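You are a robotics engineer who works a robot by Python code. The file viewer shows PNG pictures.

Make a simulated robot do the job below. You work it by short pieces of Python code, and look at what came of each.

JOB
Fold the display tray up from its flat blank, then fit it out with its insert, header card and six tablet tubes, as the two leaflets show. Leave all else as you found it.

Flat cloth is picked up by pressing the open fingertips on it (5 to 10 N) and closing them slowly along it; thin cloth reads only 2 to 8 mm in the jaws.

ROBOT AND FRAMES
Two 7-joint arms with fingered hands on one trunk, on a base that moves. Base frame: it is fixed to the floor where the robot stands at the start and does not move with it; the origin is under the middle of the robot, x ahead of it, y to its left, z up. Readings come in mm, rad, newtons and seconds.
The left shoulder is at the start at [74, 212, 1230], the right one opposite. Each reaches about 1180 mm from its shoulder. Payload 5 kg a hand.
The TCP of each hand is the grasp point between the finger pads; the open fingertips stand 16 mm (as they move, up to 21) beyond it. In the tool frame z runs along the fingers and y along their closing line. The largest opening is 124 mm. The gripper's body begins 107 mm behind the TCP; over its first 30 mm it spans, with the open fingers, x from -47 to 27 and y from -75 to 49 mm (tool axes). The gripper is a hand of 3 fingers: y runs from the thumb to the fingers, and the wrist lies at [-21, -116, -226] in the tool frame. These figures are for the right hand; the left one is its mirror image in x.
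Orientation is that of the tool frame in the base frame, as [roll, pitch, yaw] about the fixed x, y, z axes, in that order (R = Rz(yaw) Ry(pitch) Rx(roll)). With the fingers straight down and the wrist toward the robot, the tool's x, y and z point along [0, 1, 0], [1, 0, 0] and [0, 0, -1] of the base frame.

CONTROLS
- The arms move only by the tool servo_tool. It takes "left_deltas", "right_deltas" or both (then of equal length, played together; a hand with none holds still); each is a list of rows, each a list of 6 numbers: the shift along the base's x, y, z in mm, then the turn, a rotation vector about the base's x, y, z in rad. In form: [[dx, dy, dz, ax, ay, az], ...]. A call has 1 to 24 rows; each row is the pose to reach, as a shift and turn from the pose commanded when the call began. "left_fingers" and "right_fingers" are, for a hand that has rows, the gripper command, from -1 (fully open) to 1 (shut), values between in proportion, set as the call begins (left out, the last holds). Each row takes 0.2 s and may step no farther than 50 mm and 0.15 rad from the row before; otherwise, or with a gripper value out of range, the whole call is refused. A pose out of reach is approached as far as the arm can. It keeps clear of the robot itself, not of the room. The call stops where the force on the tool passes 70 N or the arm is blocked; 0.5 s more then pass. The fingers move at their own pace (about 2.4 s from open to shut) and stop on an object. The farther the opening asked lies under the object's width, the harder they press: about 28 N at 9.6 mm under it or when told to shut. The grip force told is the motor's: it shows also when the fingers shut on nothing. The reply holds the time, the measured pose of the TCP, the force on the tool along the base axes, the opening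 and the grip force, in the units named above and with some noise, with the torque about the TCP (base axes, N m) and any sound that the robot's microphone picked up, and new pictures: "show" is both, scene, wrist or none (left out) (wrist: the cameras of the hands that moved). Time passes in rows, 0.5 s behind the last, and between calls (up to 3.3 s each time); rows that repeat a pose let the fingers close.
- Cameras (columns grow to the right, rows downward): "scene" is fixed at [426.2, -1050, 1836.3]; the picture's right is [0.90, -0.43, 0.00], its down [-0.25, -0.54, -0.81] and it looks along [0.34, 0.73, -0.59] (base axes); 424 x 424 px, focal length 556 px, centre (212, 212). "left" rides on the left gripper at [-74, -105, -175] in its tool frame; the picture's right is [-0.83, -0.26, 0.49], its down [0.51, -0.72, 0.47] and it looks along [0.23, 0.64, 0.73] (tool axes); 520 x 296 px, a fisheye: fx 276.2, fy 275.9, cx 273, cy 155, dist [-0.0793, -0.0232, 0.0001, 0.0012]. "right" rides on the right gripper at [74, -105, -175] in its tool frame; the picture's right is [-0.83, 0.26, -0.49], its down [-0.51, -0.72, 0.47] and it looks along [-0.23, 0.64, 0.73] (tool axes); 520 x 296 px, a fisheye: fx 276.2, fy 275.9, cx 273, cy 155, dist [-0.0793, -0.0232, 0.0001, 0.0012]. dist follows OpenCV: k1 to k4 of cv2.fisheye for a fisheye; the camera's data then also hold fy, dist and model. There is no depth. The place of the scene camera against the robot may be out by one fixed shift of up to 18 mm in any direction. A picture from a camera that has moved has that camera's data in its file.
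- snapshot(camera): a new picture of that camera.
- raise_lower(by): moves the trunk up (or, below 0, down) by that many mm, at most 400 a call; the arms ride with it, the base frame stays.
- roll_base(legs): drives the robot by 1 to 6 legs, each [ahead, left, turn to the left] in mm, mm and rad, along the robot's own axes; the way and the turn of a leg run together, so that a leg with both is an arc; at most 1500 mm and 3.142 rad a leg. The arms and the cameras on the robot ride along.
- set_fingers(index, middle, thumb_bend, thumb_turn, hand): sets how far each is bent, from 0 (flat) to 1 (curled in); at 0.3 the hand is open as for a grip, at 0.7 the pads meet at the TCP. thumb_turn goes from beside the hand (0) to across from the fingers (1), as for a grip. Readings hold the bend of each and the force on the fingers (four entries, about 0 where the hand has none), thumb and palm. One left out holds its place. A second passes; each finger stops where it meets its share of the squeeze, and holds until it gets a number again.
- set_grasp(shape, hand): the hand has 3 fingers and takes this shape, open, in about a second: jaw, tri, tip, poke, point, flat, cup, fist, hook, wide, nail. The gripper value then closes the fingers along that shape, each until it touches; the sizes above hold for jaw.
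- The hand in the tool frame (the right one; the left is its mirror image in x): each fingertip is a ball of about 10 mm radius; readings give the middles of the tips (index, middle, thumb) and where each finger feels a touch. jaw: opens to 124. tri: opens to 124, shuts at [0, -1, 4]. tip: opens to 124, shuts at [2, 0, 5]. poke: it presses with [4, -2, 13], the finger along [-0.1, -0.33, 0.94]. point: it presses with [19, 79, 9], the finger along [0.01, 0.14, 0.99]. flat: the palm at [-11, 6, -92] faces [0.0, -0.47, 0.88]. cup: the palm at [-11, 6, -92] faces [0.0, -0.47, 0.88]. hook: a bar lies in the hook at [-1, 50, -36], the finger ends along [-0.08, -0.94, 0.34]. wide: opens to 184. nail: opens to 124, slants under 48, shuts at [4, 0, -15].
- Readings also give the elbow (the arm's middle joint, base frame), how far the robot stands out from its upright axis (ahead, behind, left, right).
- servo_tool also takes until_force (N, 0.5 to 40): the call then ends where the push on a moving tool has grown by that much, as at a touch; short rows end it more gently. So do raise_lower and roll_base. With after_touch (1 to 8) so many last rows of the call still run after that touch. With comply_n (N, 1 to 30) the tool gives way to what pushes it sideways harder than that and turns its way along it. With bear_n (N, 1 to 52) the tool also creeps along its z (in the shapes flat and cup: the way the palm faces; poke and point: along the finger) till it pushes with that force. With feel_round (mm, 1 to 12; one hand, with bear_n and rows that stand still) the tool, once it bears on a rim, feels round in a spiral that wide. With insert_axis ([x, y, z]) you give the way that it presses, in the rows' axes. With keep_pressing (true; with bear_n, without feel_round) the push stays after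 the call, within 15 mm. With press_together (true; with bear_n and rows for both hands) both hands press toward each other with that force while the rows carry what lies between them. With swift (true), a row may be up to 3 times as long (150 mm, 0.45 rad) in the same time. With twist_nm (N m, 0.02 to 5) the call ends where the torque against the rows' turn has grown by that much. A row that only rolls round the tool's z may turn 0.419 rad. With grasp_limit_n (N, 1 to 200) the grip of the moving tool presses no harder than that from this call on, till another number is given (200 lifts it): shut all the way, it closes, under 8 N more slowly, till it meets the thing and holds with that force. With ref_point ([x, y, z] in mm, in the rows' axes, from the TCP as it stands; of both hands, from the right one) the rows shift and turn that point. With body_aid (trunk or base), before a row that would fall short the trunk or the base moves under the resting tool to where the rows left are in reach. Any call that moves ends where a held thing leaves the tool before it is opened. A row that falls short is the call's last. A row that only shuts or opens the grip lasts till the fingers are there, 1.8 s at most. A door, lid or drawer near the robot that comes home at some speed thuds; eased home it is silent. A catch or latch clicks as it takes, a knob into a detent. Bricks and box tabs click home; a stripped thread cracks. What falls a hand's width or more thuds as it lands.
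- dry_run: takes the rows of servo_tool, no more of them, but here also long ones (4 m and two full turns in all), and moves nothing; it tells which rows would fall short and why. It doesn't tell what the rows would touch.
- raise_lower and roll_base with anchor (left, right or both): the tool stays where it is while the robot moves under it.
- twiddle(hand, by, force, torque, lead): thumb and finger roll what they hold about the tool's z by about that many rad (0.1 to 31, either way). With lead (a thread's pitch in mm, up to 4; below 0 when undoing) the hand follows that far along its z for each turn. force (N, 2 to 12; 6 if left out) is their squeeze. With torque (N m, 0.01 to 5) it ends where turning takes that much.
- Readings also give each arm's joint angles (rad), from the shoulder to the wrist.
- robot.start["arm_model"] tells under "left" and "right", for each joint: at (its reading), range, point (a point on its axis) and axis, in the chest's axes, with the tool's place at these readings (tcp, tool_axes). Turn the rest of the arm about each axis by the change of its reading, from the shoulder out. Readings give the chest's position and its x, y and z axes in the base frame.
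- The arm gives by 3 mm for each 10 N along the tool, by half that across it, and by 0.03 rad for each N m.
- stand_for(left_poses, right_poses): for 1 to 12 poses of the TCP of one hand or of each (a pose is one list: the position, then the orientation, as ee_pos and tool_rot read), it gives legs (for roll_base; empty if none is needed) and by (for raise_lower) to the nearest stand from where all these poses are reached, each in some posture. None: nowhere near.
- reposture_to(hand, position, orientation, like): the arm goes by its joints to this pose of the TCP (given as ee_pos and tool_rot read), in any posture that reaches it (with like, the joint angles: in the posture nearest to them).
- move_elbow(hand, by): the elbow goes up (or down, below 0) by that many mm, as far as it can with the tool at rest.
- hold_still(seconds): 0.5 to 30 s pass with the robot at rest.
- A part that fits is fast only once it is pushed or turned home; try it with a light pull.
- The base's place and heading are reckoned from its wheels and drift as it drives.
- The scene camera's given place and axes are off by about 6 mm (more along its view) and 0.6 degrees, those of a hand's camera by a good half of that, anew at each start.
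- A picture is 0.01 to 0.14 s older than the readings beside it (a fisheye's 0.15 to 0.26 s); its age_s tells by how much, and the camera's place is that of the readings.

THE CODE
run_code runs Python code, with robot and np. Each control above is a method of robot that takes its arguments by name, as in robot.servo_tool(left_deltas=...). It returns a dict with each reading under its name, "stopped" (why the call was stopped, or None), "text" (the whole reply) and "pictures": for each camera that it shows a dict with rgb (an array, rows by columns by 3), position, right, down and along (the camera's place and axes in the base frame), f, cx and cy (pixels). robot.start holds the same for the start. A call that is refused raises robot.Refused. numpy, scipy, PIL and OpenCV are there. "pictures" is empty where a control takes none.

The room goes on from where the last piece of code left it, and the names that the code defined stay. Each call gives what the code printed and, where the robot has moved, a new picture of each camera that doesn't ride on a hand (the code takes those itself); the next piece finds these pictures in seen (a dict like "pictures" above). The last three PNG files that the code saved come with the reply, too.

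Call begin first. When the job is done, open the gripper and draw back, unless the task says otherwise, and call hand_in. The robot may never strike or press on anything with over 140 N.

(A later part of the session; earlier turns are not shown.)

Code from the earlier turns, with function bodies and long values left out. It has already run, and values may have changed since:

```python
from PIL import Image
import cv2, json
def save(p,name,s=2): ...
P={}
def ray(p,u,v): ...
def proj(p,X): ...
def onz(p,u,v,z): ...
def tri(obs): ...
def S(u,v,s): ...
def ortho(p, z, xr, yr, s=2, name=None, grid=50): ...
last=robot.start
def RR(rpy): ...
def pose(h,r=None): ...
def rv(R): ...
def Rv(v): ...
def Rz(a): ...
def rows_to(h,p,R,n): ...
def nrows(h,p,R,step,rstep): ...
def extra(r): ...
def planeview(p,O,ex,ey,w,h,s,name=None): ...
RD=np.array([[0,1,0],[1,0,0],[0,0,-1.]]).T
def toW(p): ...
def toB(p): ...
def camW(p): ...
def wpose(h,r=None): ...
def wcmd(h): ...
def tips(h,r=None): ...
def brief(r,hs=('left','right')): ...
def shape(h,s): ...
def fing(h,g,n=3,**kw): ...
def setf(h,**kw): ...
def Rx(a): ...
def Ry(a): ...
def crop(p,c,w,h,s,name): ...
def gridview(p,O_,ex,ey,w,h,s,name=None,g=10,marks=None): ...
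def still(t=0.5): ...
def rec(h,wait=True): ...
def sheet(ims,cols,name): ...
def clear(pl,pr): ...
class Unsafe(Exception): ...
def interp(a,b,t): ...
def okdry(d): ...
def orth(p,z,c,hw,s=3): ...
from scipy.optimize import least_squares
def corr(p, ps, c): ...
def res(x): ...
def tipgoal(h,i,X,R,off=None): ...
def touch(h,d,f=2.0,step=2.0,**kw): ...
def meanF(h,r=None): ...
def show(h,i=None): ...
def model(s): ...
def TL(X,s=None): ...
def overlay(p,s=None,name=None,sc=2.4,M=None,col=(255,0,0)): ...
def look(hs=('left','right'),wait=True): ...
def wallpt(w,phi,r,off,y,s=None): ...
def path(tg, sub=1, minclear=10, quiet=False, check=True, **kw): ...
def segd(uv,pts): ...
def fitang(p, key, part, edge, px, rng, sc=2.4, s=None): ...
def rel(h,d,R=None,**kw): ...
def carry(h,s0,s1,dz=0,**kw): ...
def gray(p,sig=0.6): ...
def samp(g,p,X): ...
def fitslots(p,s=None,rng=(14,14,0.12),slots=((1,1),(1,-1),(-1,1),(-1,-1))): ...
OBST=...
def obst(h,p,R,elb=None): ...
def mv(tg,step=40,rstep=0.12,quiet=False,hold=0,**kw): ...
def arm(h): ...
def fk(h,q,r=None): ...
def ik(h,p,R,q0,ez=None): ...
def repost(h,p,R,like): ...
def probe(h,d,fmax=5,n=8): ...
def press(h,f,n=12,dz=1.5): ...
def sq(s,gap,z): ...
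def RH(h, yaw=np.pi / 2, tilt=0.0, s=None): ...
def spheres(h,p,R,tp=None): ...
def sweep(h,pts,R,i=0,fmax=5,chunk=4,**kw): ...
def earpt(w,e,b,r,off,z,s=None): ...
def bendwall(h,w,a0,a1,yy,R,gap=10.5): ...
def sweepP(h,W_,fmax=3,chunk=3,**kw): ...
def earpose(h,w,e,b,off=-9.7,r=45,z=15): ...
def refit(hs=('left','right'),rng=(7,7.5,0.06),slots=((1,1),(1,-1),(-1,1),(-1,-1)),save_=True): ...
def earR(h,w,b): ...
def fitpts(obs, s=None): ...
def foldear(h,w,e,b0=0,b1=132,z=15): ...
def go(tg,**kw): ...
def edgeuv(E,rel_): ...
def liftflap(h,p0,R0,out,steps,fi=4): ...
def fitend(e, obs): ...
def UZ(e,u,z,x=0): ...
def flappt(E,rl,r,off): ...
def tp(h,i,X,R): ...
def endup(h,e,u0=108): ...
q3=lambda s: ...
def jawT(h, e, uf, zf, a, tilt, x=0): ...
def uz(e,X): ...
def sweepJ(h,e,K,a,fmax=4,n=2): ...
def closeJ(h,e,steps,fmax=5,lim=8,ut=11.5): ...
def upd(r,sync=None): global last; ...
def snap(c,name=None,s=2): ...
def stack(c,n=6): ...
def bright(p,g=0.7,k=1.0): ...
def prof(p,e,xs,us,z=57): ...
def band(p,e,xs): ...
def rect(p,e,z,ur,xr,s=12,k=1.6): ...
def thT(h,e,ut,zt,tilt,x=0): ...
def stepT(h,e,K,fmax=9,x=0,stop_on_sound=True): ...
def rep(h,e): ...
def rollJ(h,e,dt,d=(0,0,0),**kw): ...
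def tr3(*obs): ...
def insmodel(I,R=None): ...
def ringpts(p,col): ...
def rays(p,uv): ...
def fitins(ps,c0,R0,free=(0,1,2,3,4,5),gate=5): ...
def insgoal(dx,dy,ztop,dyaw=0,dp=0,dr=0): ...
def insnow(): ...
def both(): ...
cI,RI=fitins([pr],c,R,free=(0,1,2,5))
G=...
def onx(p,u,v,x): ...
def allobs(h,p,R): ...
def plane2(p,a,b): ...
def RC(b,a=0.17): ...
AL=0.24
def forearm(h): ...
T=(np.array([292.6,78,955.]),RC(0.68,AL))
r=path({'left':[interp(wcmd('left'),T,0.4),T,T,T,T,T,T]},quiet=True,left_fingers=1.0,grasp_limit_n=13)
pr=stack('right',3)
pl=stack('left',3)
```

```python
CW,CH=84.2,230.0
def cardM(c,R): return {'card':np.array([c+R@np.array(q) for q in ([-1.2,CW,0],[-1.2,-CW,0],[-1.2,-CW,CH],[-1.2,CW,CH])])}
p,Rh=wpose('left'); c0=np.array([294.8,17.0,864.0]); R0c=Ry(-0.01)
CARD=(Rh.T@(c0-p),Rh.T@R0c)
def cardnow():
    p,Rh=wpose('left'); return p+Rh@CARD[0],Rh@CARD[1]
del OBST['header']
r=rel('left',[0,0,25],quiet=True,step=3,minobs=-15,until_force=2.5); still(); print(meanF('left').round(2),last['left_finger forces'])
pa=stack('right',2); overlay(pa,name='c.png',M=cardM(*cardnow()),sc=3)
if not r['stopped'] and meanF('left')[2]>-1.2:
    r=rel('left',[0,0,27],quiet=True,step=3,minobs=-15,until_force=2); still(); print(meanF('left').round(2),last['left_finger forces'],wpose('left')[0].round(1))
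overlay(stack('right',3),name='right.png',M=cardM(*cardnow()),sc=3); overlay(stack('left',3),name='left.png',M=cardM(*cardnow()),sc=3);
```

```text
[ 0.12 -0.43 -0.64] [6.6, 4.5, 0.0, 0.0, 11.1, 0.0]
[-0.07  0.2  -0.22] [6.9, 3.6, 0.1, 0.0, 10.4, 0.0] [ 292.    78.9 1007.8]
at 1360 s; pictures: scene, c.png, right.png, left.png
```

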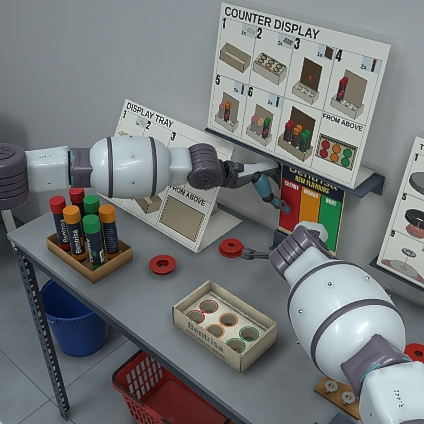

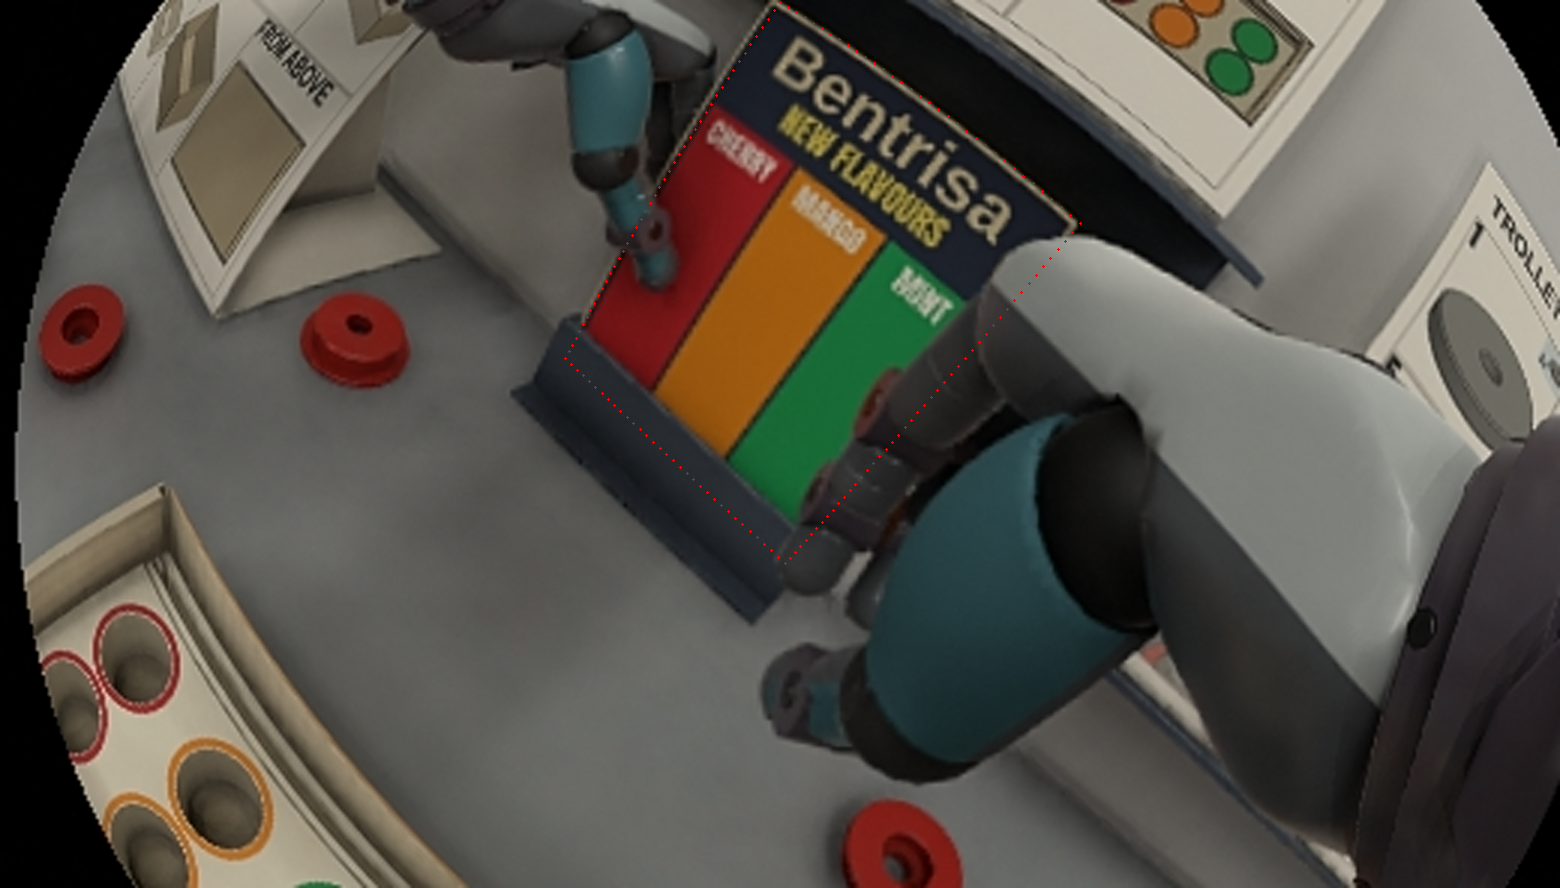

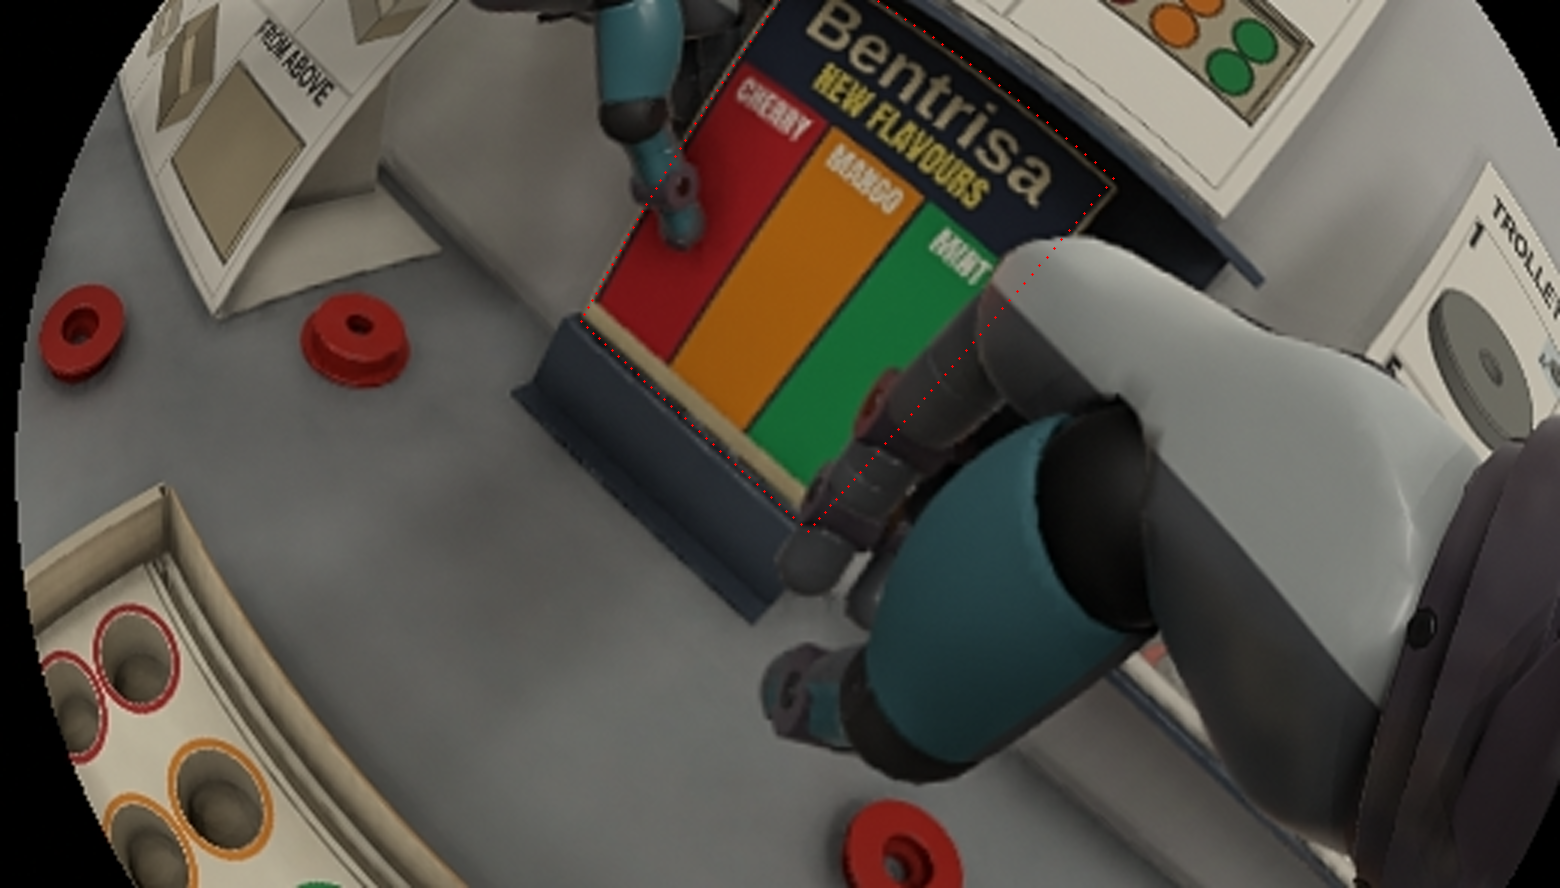

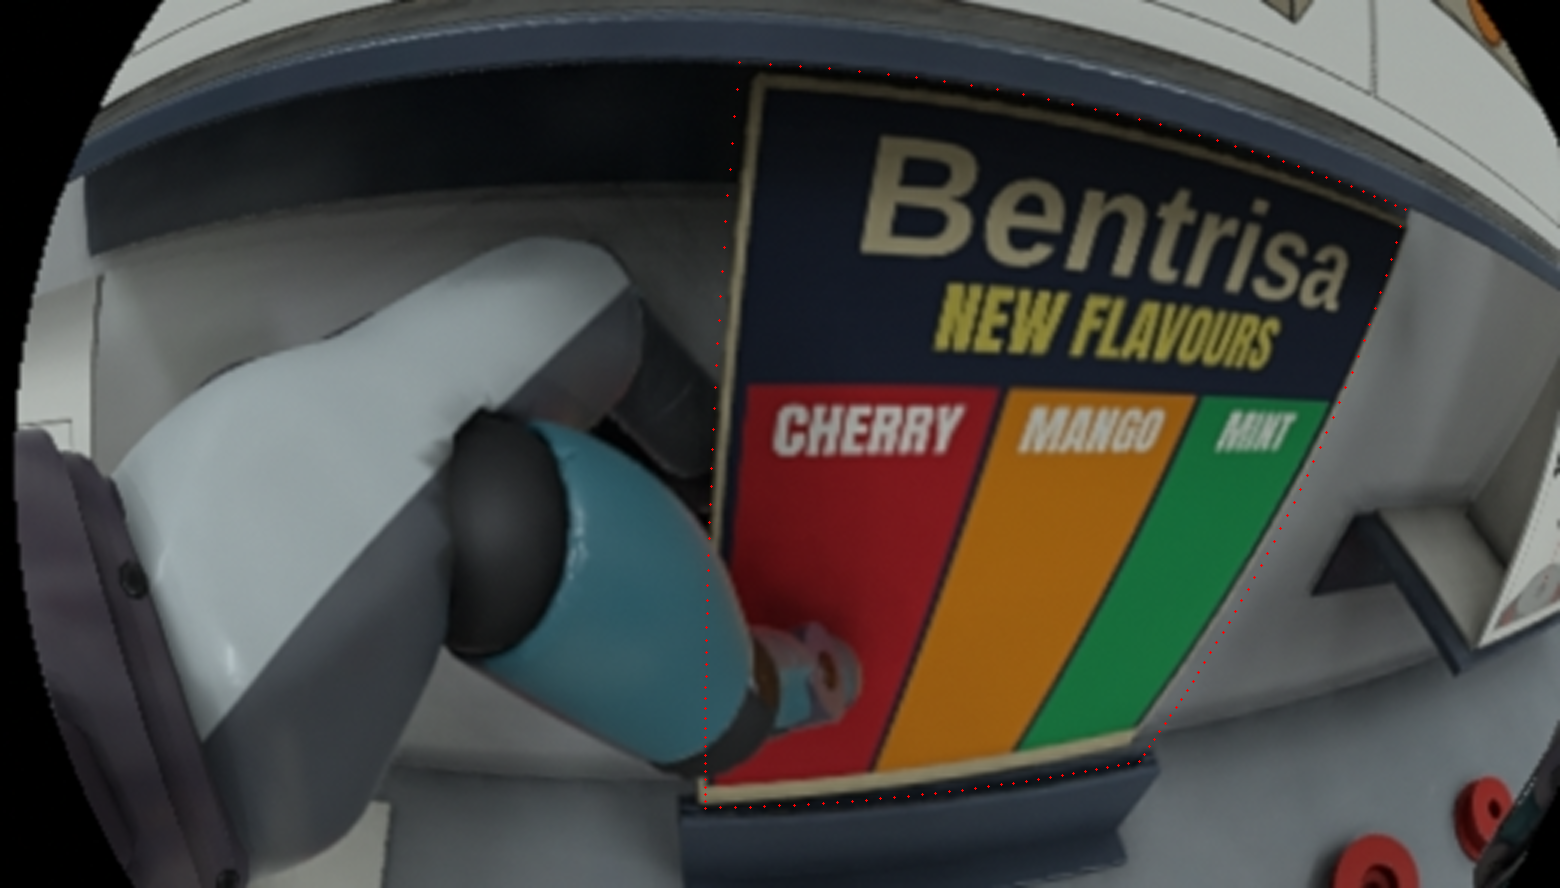

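```python
go({'right':(np.array([20,-160,1020.]),RD)},quiet=True,step=15)
go({'right':(np.array([-25,-156,945.]),RD)},quiet=True,step=12); arm('right'); print(forearm('right'))
rel('left',[0,0,1.5],quiet=True,minobs=-15,check=False)
r=rel('left',[-30,0,0],quiet=True,step=3,minobs=-15,until_force=1.5); still(); print(meanF('left').round(2))
if not r['stopped']:
    r=rel('left',[-70,0,-3],quiet=True,step=5,minobs=-15,until_force=1.5)
if not r['stopped']:
    r=rel('left',[-90,-5,25],quiet=True,step=9,minobs=-15)
still(); print(meanF('left').round(2),last['left_finger forces'],wpose('left')[0].round(1),forearm('left'))
overlay(stack('right',3),name='right.png',M=cardM(*cardnow()),sc=3); overlay(stack('left',3),name='left.png',M=cardM(*cardnow()),sc=3);
```

```text
right [1.988, 0.922, -1.744, 2.051, 0.838, -1.18, 1.314] [-357. -560. 1244.] (47.036598818021346, 'tip0', 'tray')
(170, 130, 'jig')
[ 0.06  0.18 -0.06]
[ 0.1   0.06 -0.31] [6.7, 3.9, 0.1, 0.1, 10.7, 0.0] [ 101.    73.5 1031.9] (86, 190, 'tubes')
at 1375 s; pictures: scene, right.png, left.png
```

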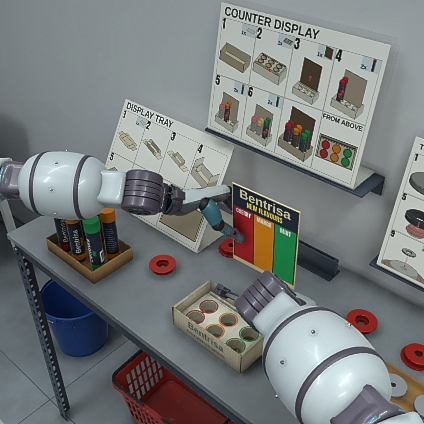

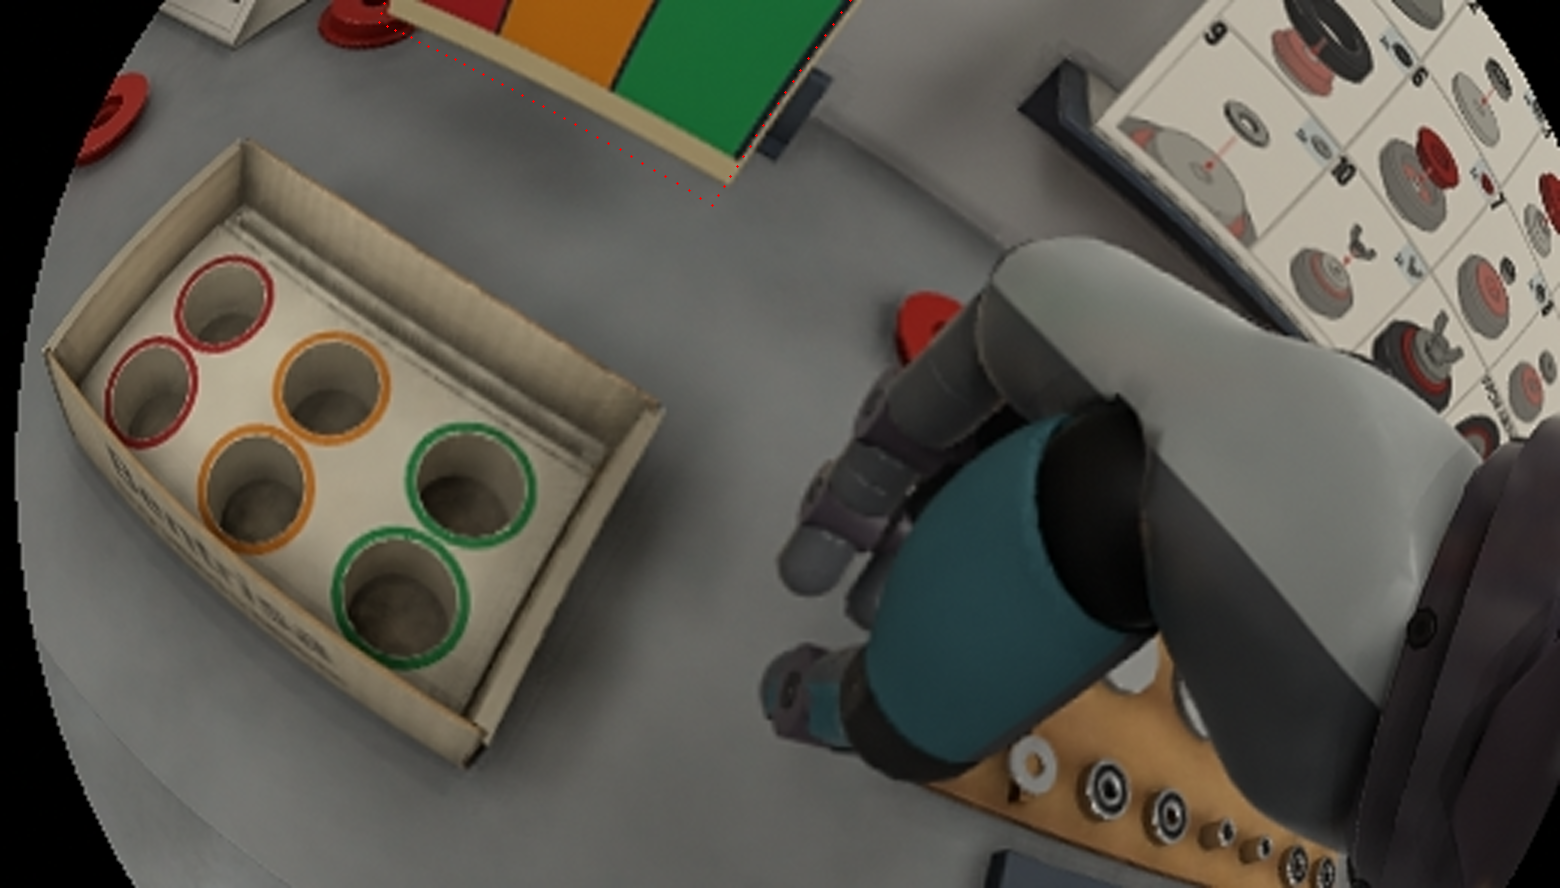

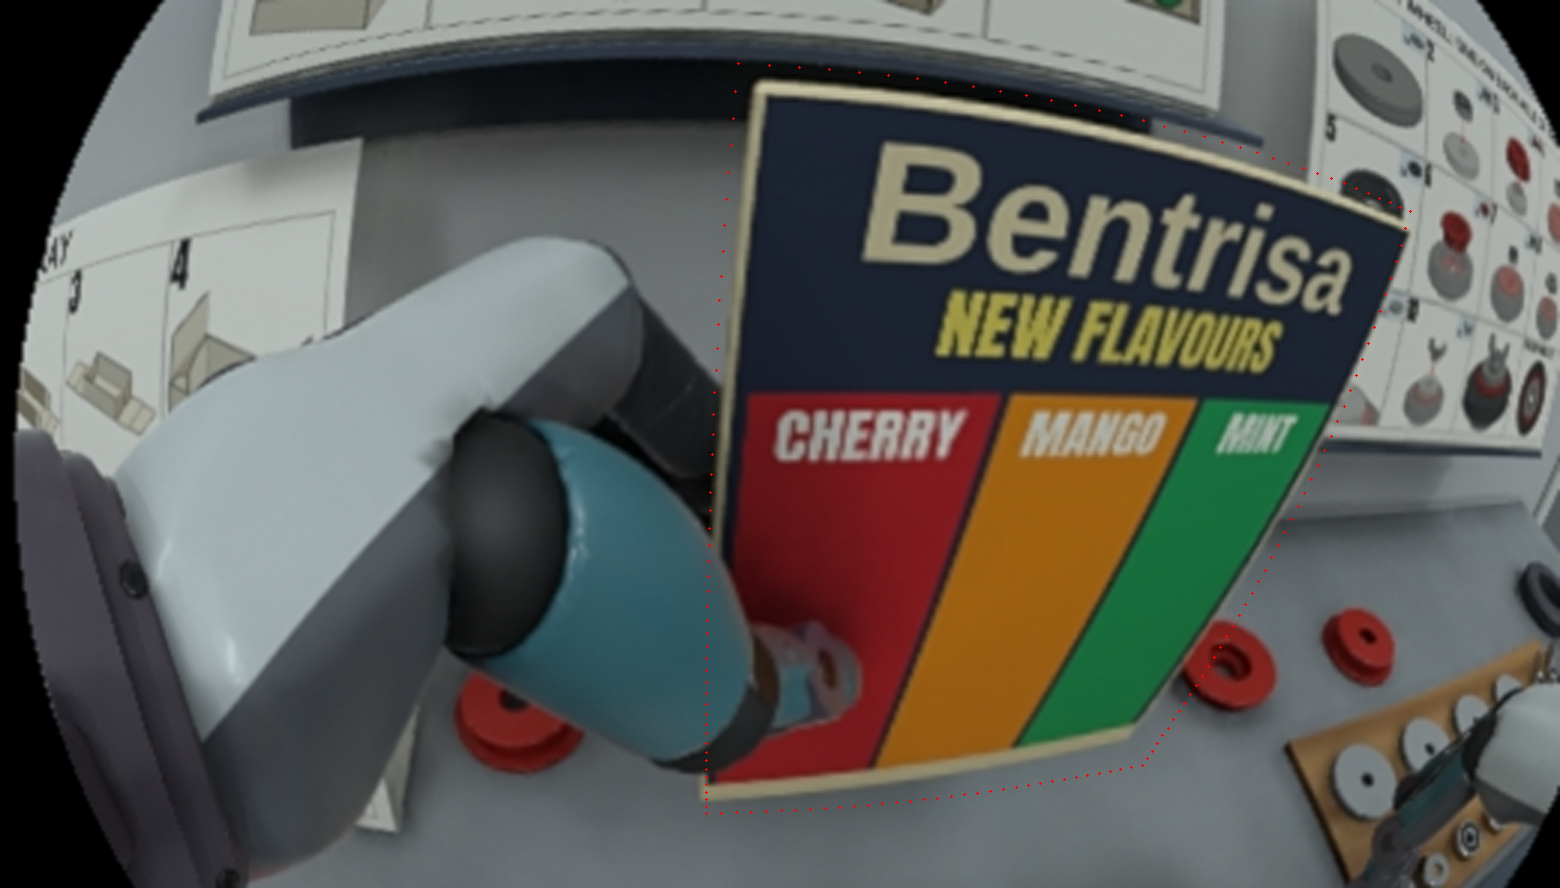

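```python
def fitcard(obs,fitH=False):
    global CARD,CH
    c0,R0=cardnow(); p,Rh=wpose('left'); tcp=p+Rh@np.array([0,0.6,4.0])
    def f(q):
        c=c0+q[:3]; R=Rv(q[3:6]/100)@R0; H=CH+(q[6] if fitH else 0); W=CW+(q[7] if fitH else 0)
        L={'BL':[-1.2,W,0],'BR':[-1.2,-W,0],'TR':[-1.2,-W,H],'TL':[-1.2,W,H]}
        return np.r_[np.ravel([proj(p_,c+R@np.array(L[k]))-np.array(S(*uv,3)) for p_,k,uv in obs]),(tcp-c)@R[:,0],0.05*q[6],0.5*q[7]]
    s=least_squares(f,np.zeros(8)); q=s.x; c=c0+q[:3]; R=Rv(q[3:6]/100)@R0
    print('card',c.round(1),rv(R).round(3),'dH,dW',q[6:].round(1),'res',s.fun.round(1))
    CARD=(Rh.T@(c-p),Rh.T@R)
    if fitH: CH+=q[6]
L_,R_=P['left'],P['right']
fitcard([(L_,'TL',(755,80)),(L_,'TR',(1410,231)),(L_,'BR',(1131,737)),(L_,'BL',(702,801)),(R_,'BR',(729,184)),(R_,'BL',(386,12))],True)
cI,RI=fitins([R_],cI,RI,free=(0,1,2,5)); print(cI.round(1),rv(RI).round(3)); YI=rv(RI)[2]
ortho(R_,cI[2],(-5,40),(-95,115),s=7,name='c.png',grid=10)
def cardgoal(dx,dy,zb,dyaw=0,dp=0,dr=0):
    Rb=Rz(YI+dyaw)@Ry(dp)@Rx(dr); c=cI+Rz(YI)@np.array([54.5+dx,dy,0]); c[2]=zb
    Rh=Rb@CARD[1].T; return (c-Rh@CARD[0],Rh)
for z in (935,900,864): T=cardgoal(0,0,z); print(T[0].round(),obst('left',*T),clear(T,wcmd('right')))
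```

```text
card [111.8  14.1 943. ] [ 0.019 -0.064  0.062] dH,dW [-5.1  1. ] res [ 0.4  0.8  0.5 -1.3  0.2  0.  -0.4 -0.6 -0.5  0.4 -0.7 -0.3 -0.2 -0.3
  0.5]
n [400, 663, 520] rms 0.87
[-39.1   7.  894.3] [ 0.001  0.003 -0.015]
[  15.   68. 1023.] (79.81379722801057, 'tip1', 'tray') (np.float64(155.38004711802122), 'cam', 'cam')
[ 15.  68. 988.] (44.81379722801057, 'tip1', 'tray') (np.float64(146.448228871181), 'cam', 'cam')
[ 15.  68. 952.] (8.813797228010571, 'tip1', 'tray') (np.float64(143.34753472138885), 'cam', 'cam')
at 1375 s; pictures: c.png
```

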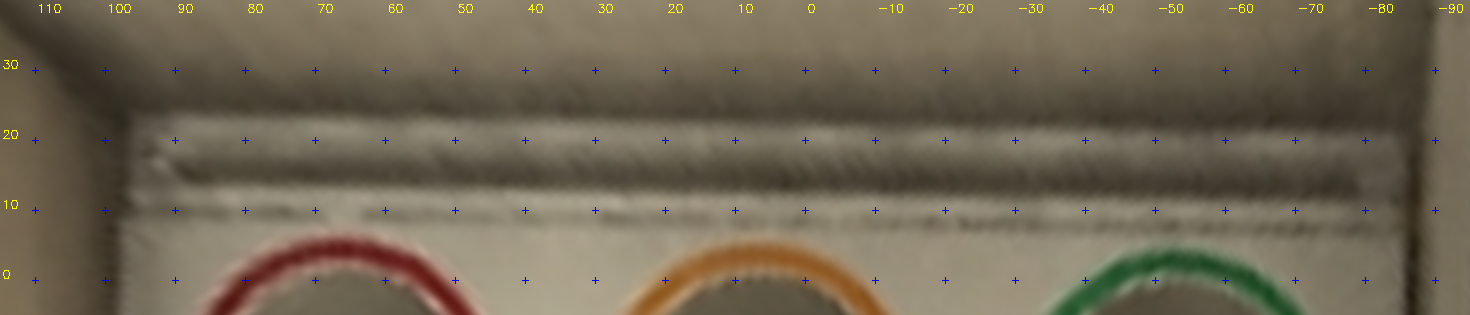

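```python
def slotM():
    M=cardM(*cardnow()); M['slot']=np.array([cI+Rz(YI)@np.array(q) for q in ([52,86,0],[57,86,0],[57,-86,0],[52,-86,0])]); return M
go({'left':cardgoal(0,0,945)},quiet=True,step=8,rstep=0.02)
r=go({'left':cardgoal(-1,0,925)},quiet=True,step=4,until_force=1.5); still(); print(forearm('left'),meanF('left').round(2)); arm('left')
overlay(stack('right',4),name='right.png',M=slotM(),sc=3); overlay(stack('left',4),name='left.png',M=slotM(),sc=3);
```

```text
(99, 130, 'tubes') [-0.37  0.04  0.16]
left [1.747, 0.944, -1.463, 2.021, 0.724, -0.705, 1.674] [-370.  585. 1180.] (69.81379722801057, 'tip1', 'tray')
at 1380 s; pictures: scene, right.png, left.png
```

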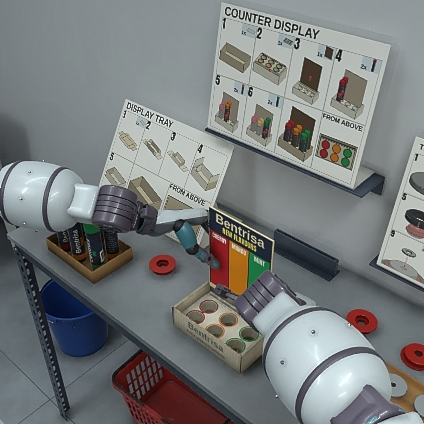

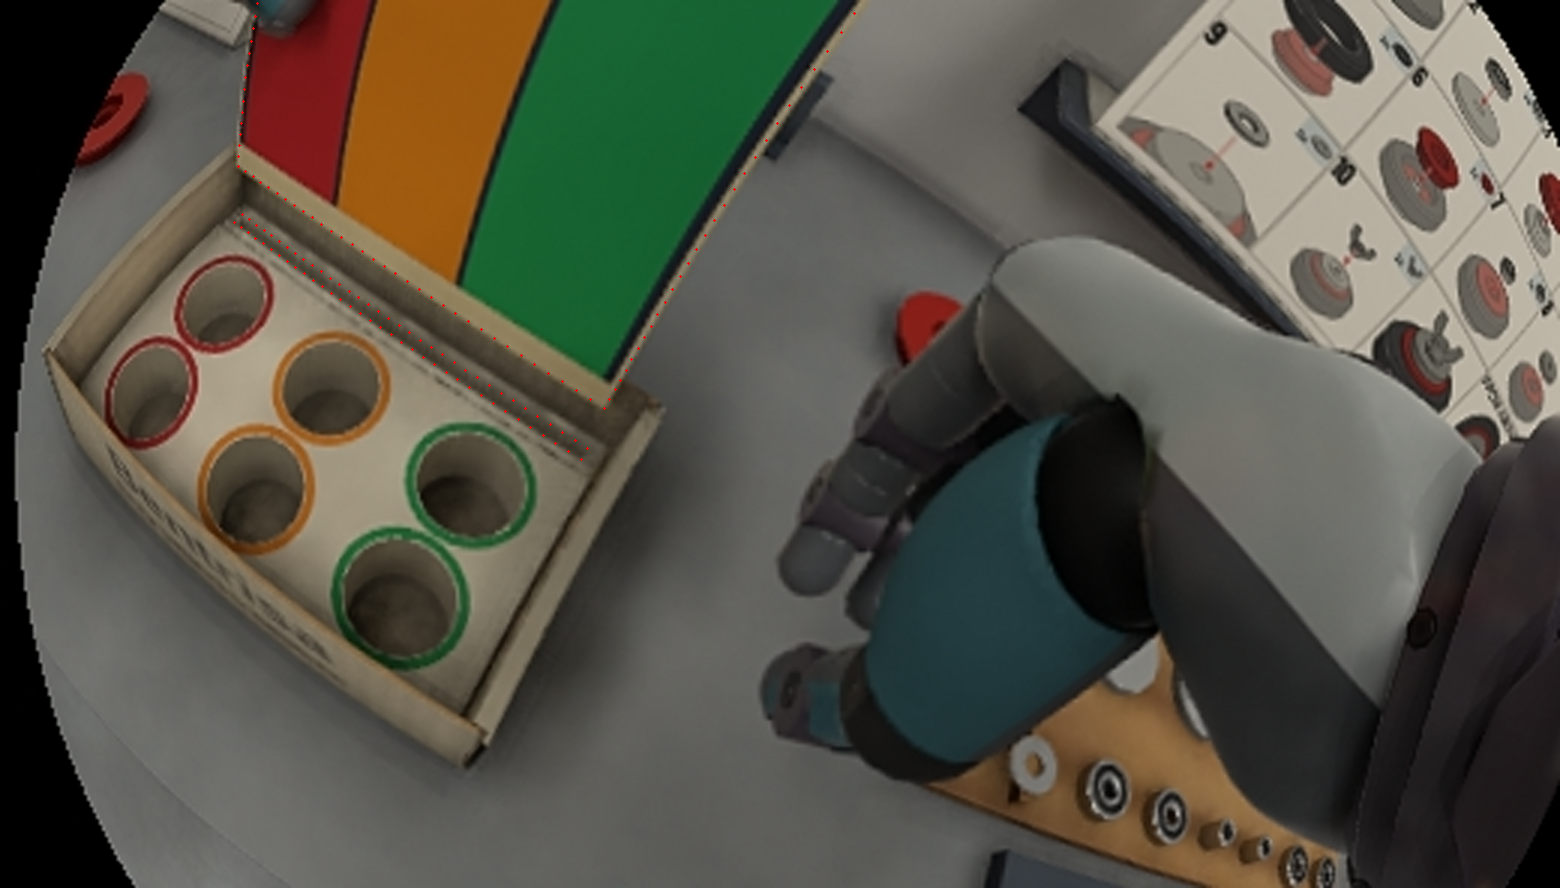

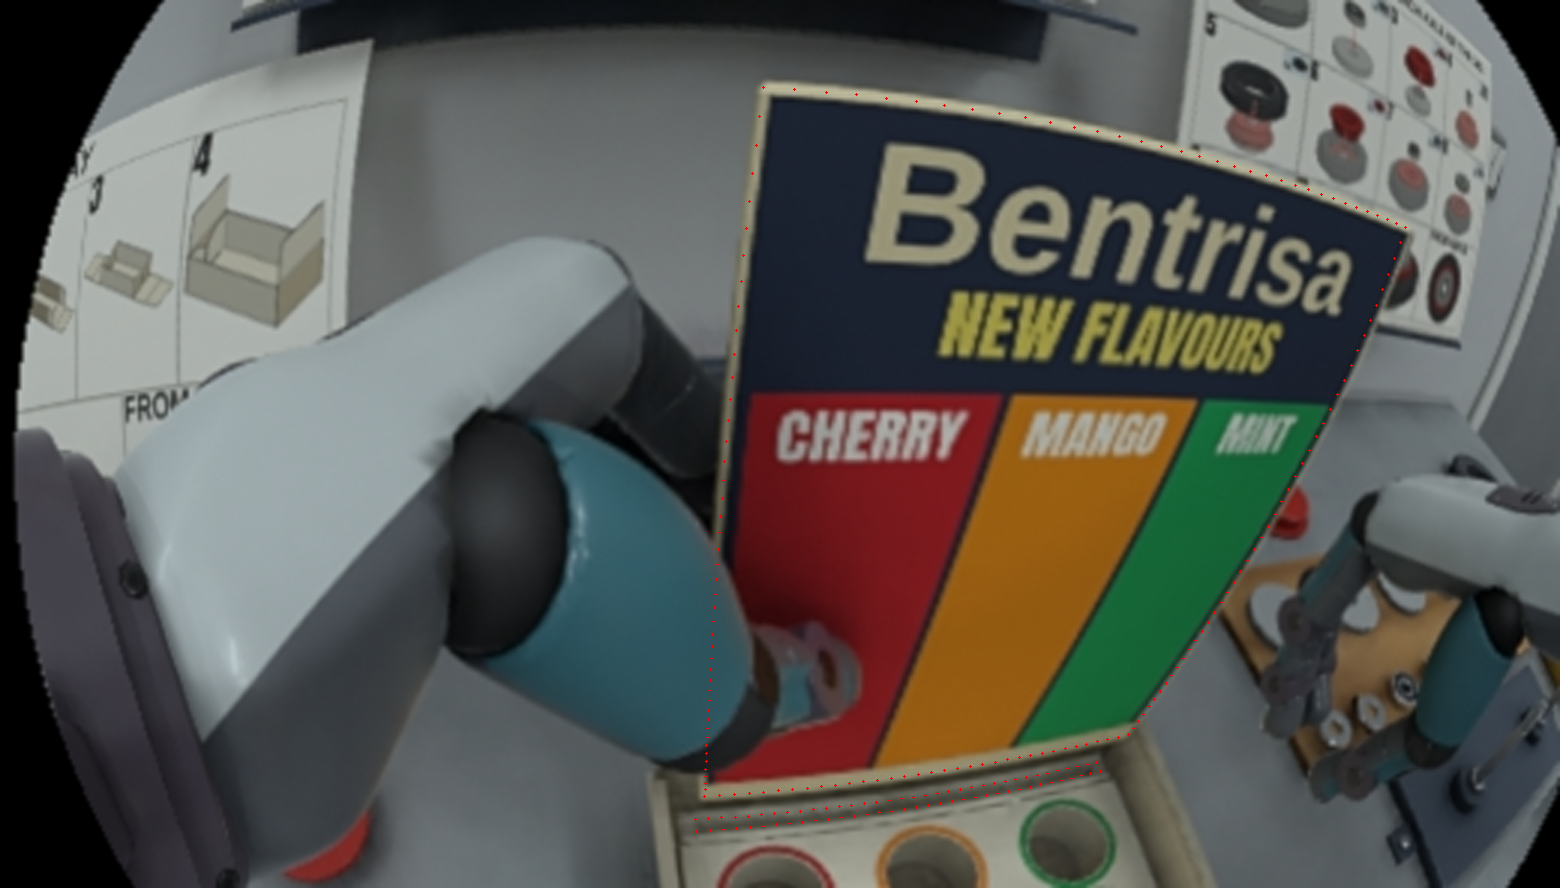

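```python
def zoomat(p,X,w=44,h=36,s=16,g=0.75,k=1.3):
    u,v=proj(p,np.array(X,float)); M=np.array([[s,0,(w/2-u)*s],[0,s,(h/2-v)*s]],float)
    return cv2.warpAffine(bright(p,g,k)['rgb'],M,(w*s,h*s),flags=cv2.INTER_CUBIC)
def ends():
    pr=stack('right',6); pl=stack('left',6); a=cI+Rz(YI)@[54.5,86,0]; b=cI+Rz(YI)@[54.5,-86,0]
    Image.fromarray(np.vstack([np.hstack([zoomat(pl,a),zoomat(pl,b)]),np.hstack([zoomat(pr,a),zoomat(pr,b)])])).save('c.png'); return pl,pr
r=go({'left':cardgoal(-0.5,0.3,898.5)},quiet=True,step=3,until_force=1.2); still(1.0); print(cardnow()[0].round(1),rv(cardnow()[1]).round(3),meanF('left').round(2),forearm('left'))
pl,pr=ends()
```

```text
[ 13.6   3.7 899.3] [ 0.     0.002 -0.016] [-0.25  0.04 -0.3 ] (81, 130, 'tubes')
at 1383 s; pictures: scene, c.png
```

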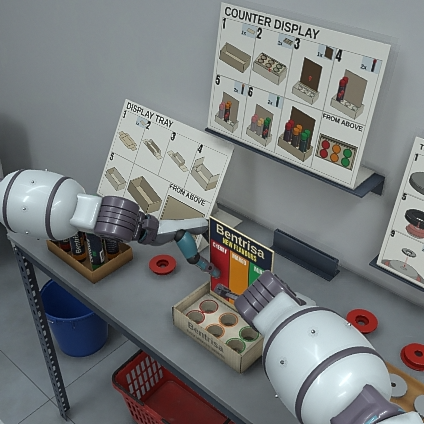

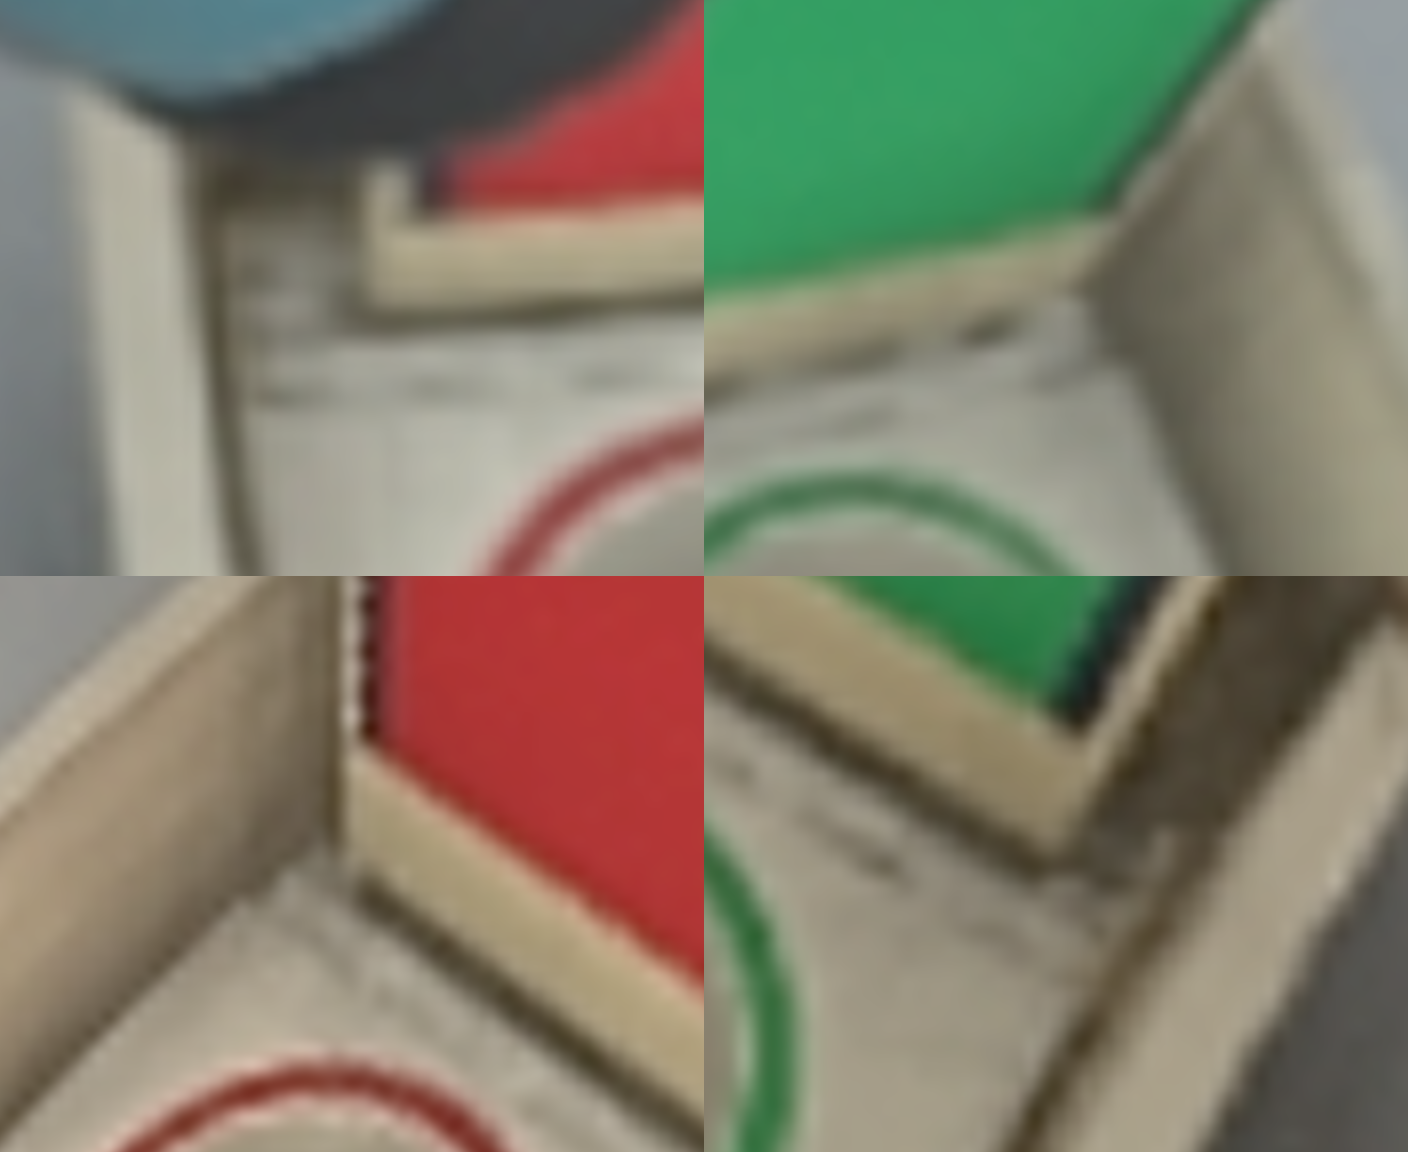

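```python
r=go({'left':cardgoal(-0.3,0.8,888)},quiet=True,step=1.5,until_force=1.2,minobs=-10); still(); print(cardnow()[0].round(1),meanF('left').round(2),last['left_finger forces'])
pl,pr=ends(); overlay(pl,name='left.png',M=slotM(),sc=3);
```

```text
[msg] 1384.3 stopped in row 5 (left hand): the force on the tool changed by as much as was asked; the commanded pose now lies on the row's line, as far along as the tool got
  >> stopped in row 5 (left hand): the force on the tool changed by as much as was asked; the commanded pose now lies on the row's line, as far along as the tool got
[ 14.    5.9 895. ] [-0.16  0.31 -0.45] [6.8, 4.2, 0.0, 0.0, 11.1, 0.1]
at 1385 s; pictures: scene, c.png, left.png
```

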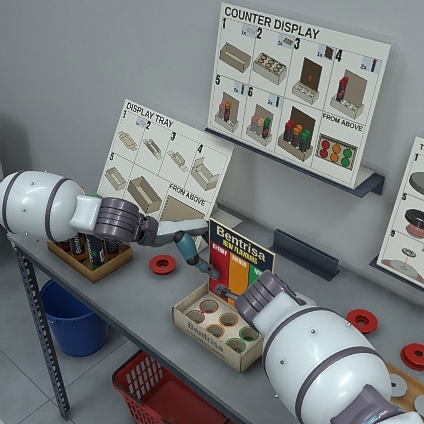

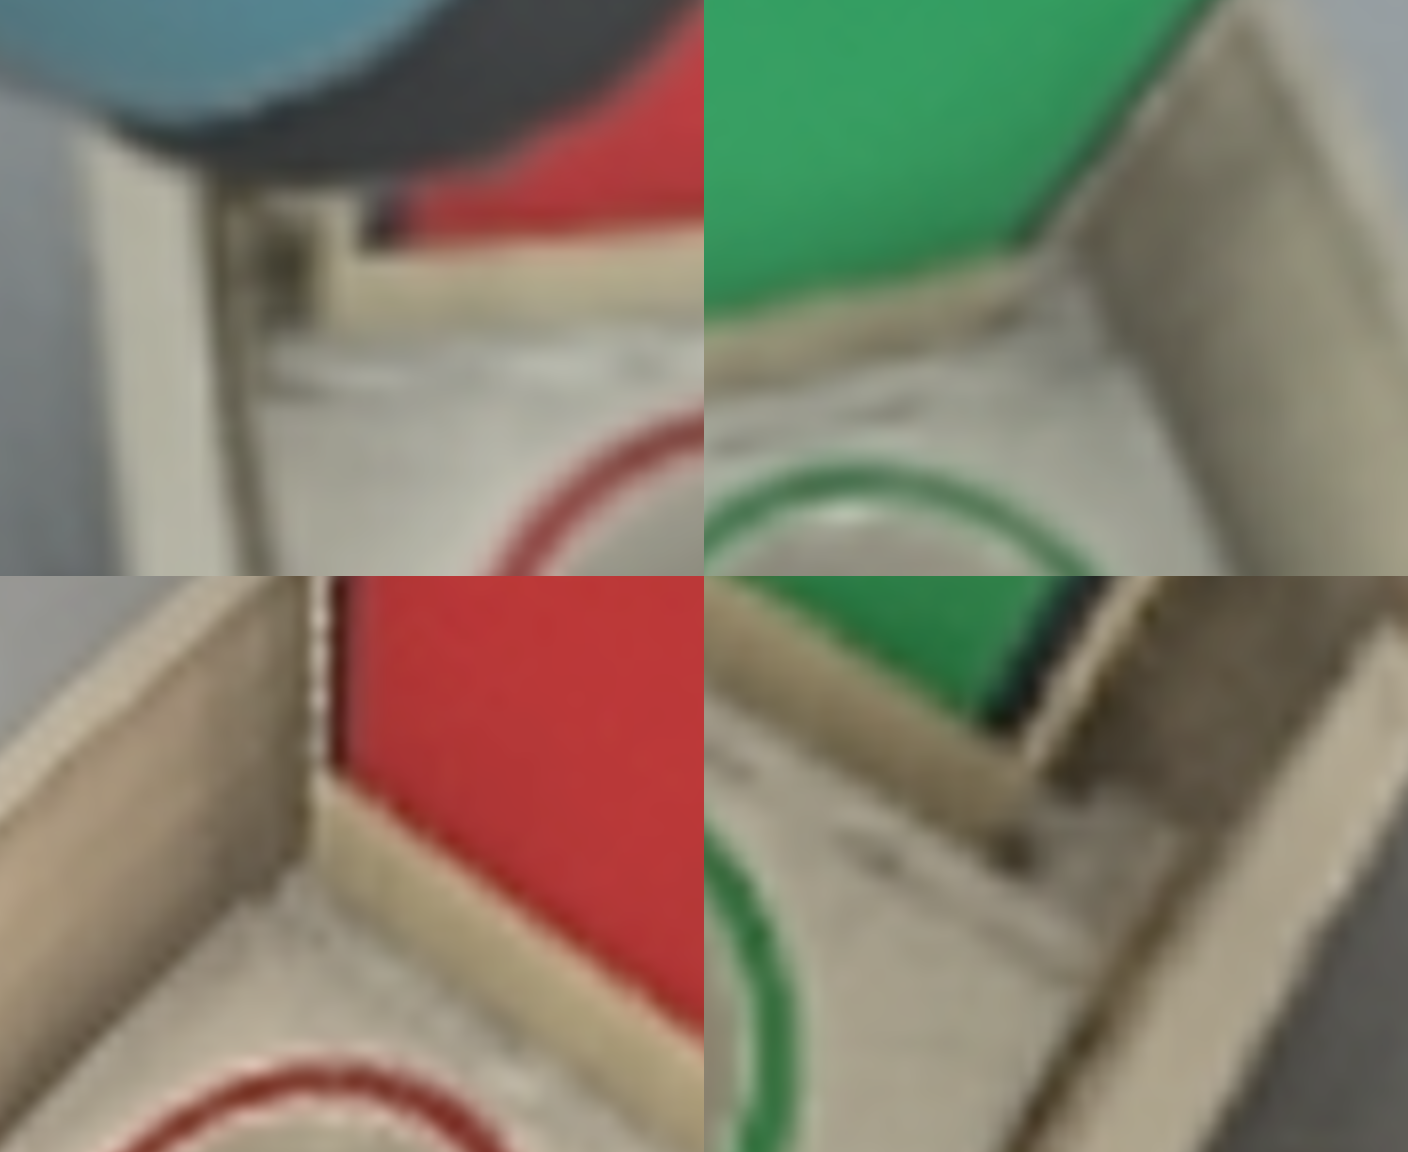

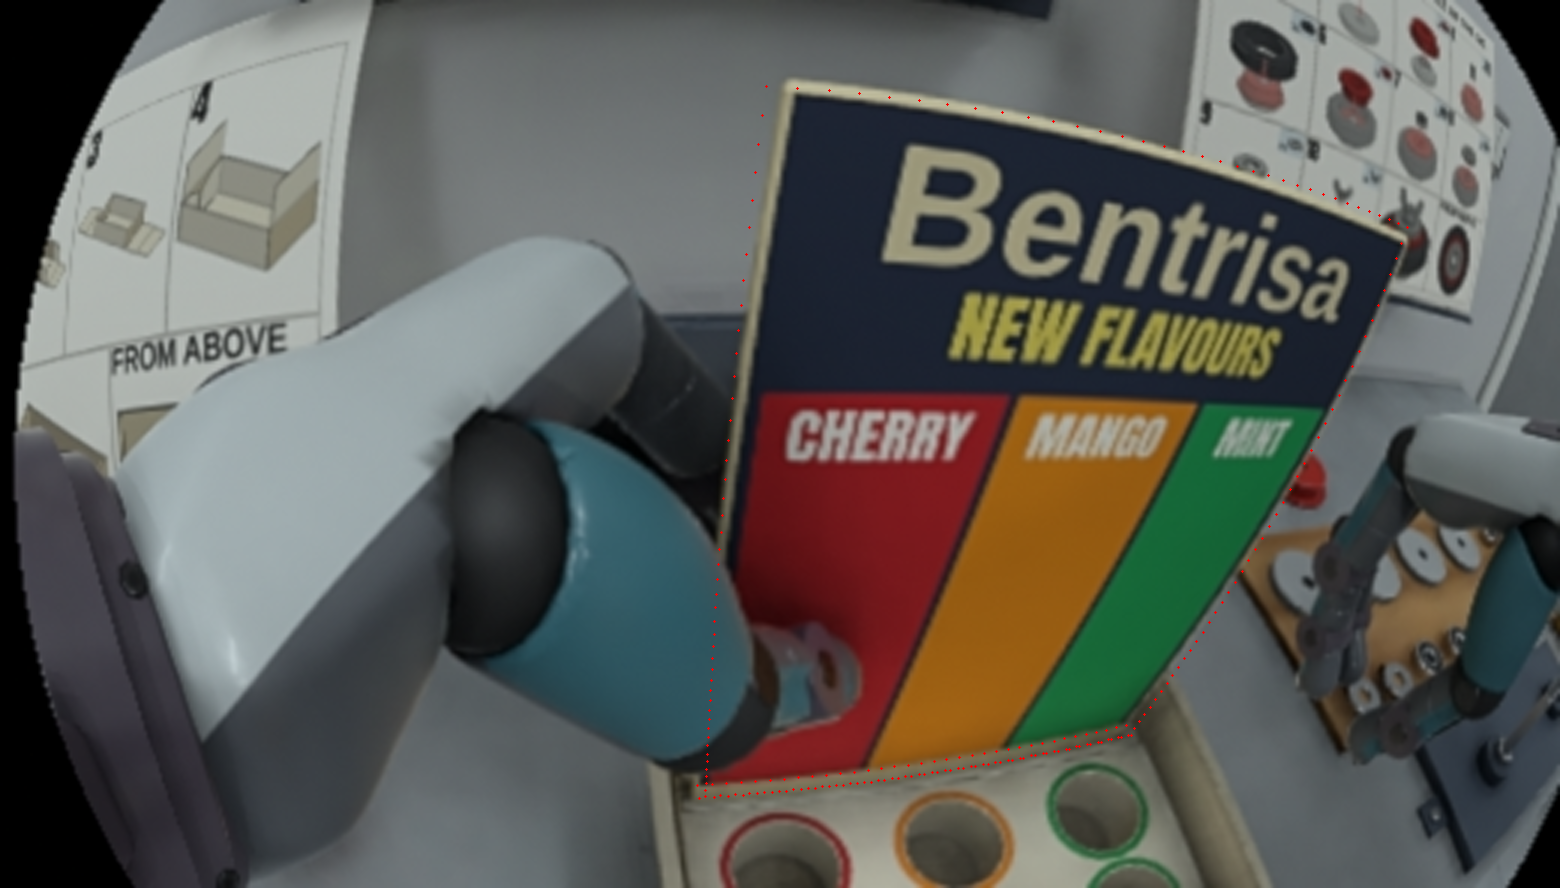

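```python
fitcard([(pl,'TL',(783,79)),(pl,'TR',(1407,240)),(pl,'BL',(698,797))])
rel('left',[0,-2.8,0.3],quiet=True,check=False,minobs=-10,step=1); still(1.0); print(cardnow()[0].round(1),meanF('left').round(2))
pl,pr=ends()
```

```text
card [ 12.1   8.7 893.8] [ 0.026  0.016 -0.029] dH,dW [0. 0.] res [ 0.1  0.1  0.2 -0.2 -0.2  0.2 -0.3  0.   0. ]
[ 13.3   6.1 894.5] [ 0.08 -0.11 -0.48]
at 1387 s; pictures: scene, c.png
```

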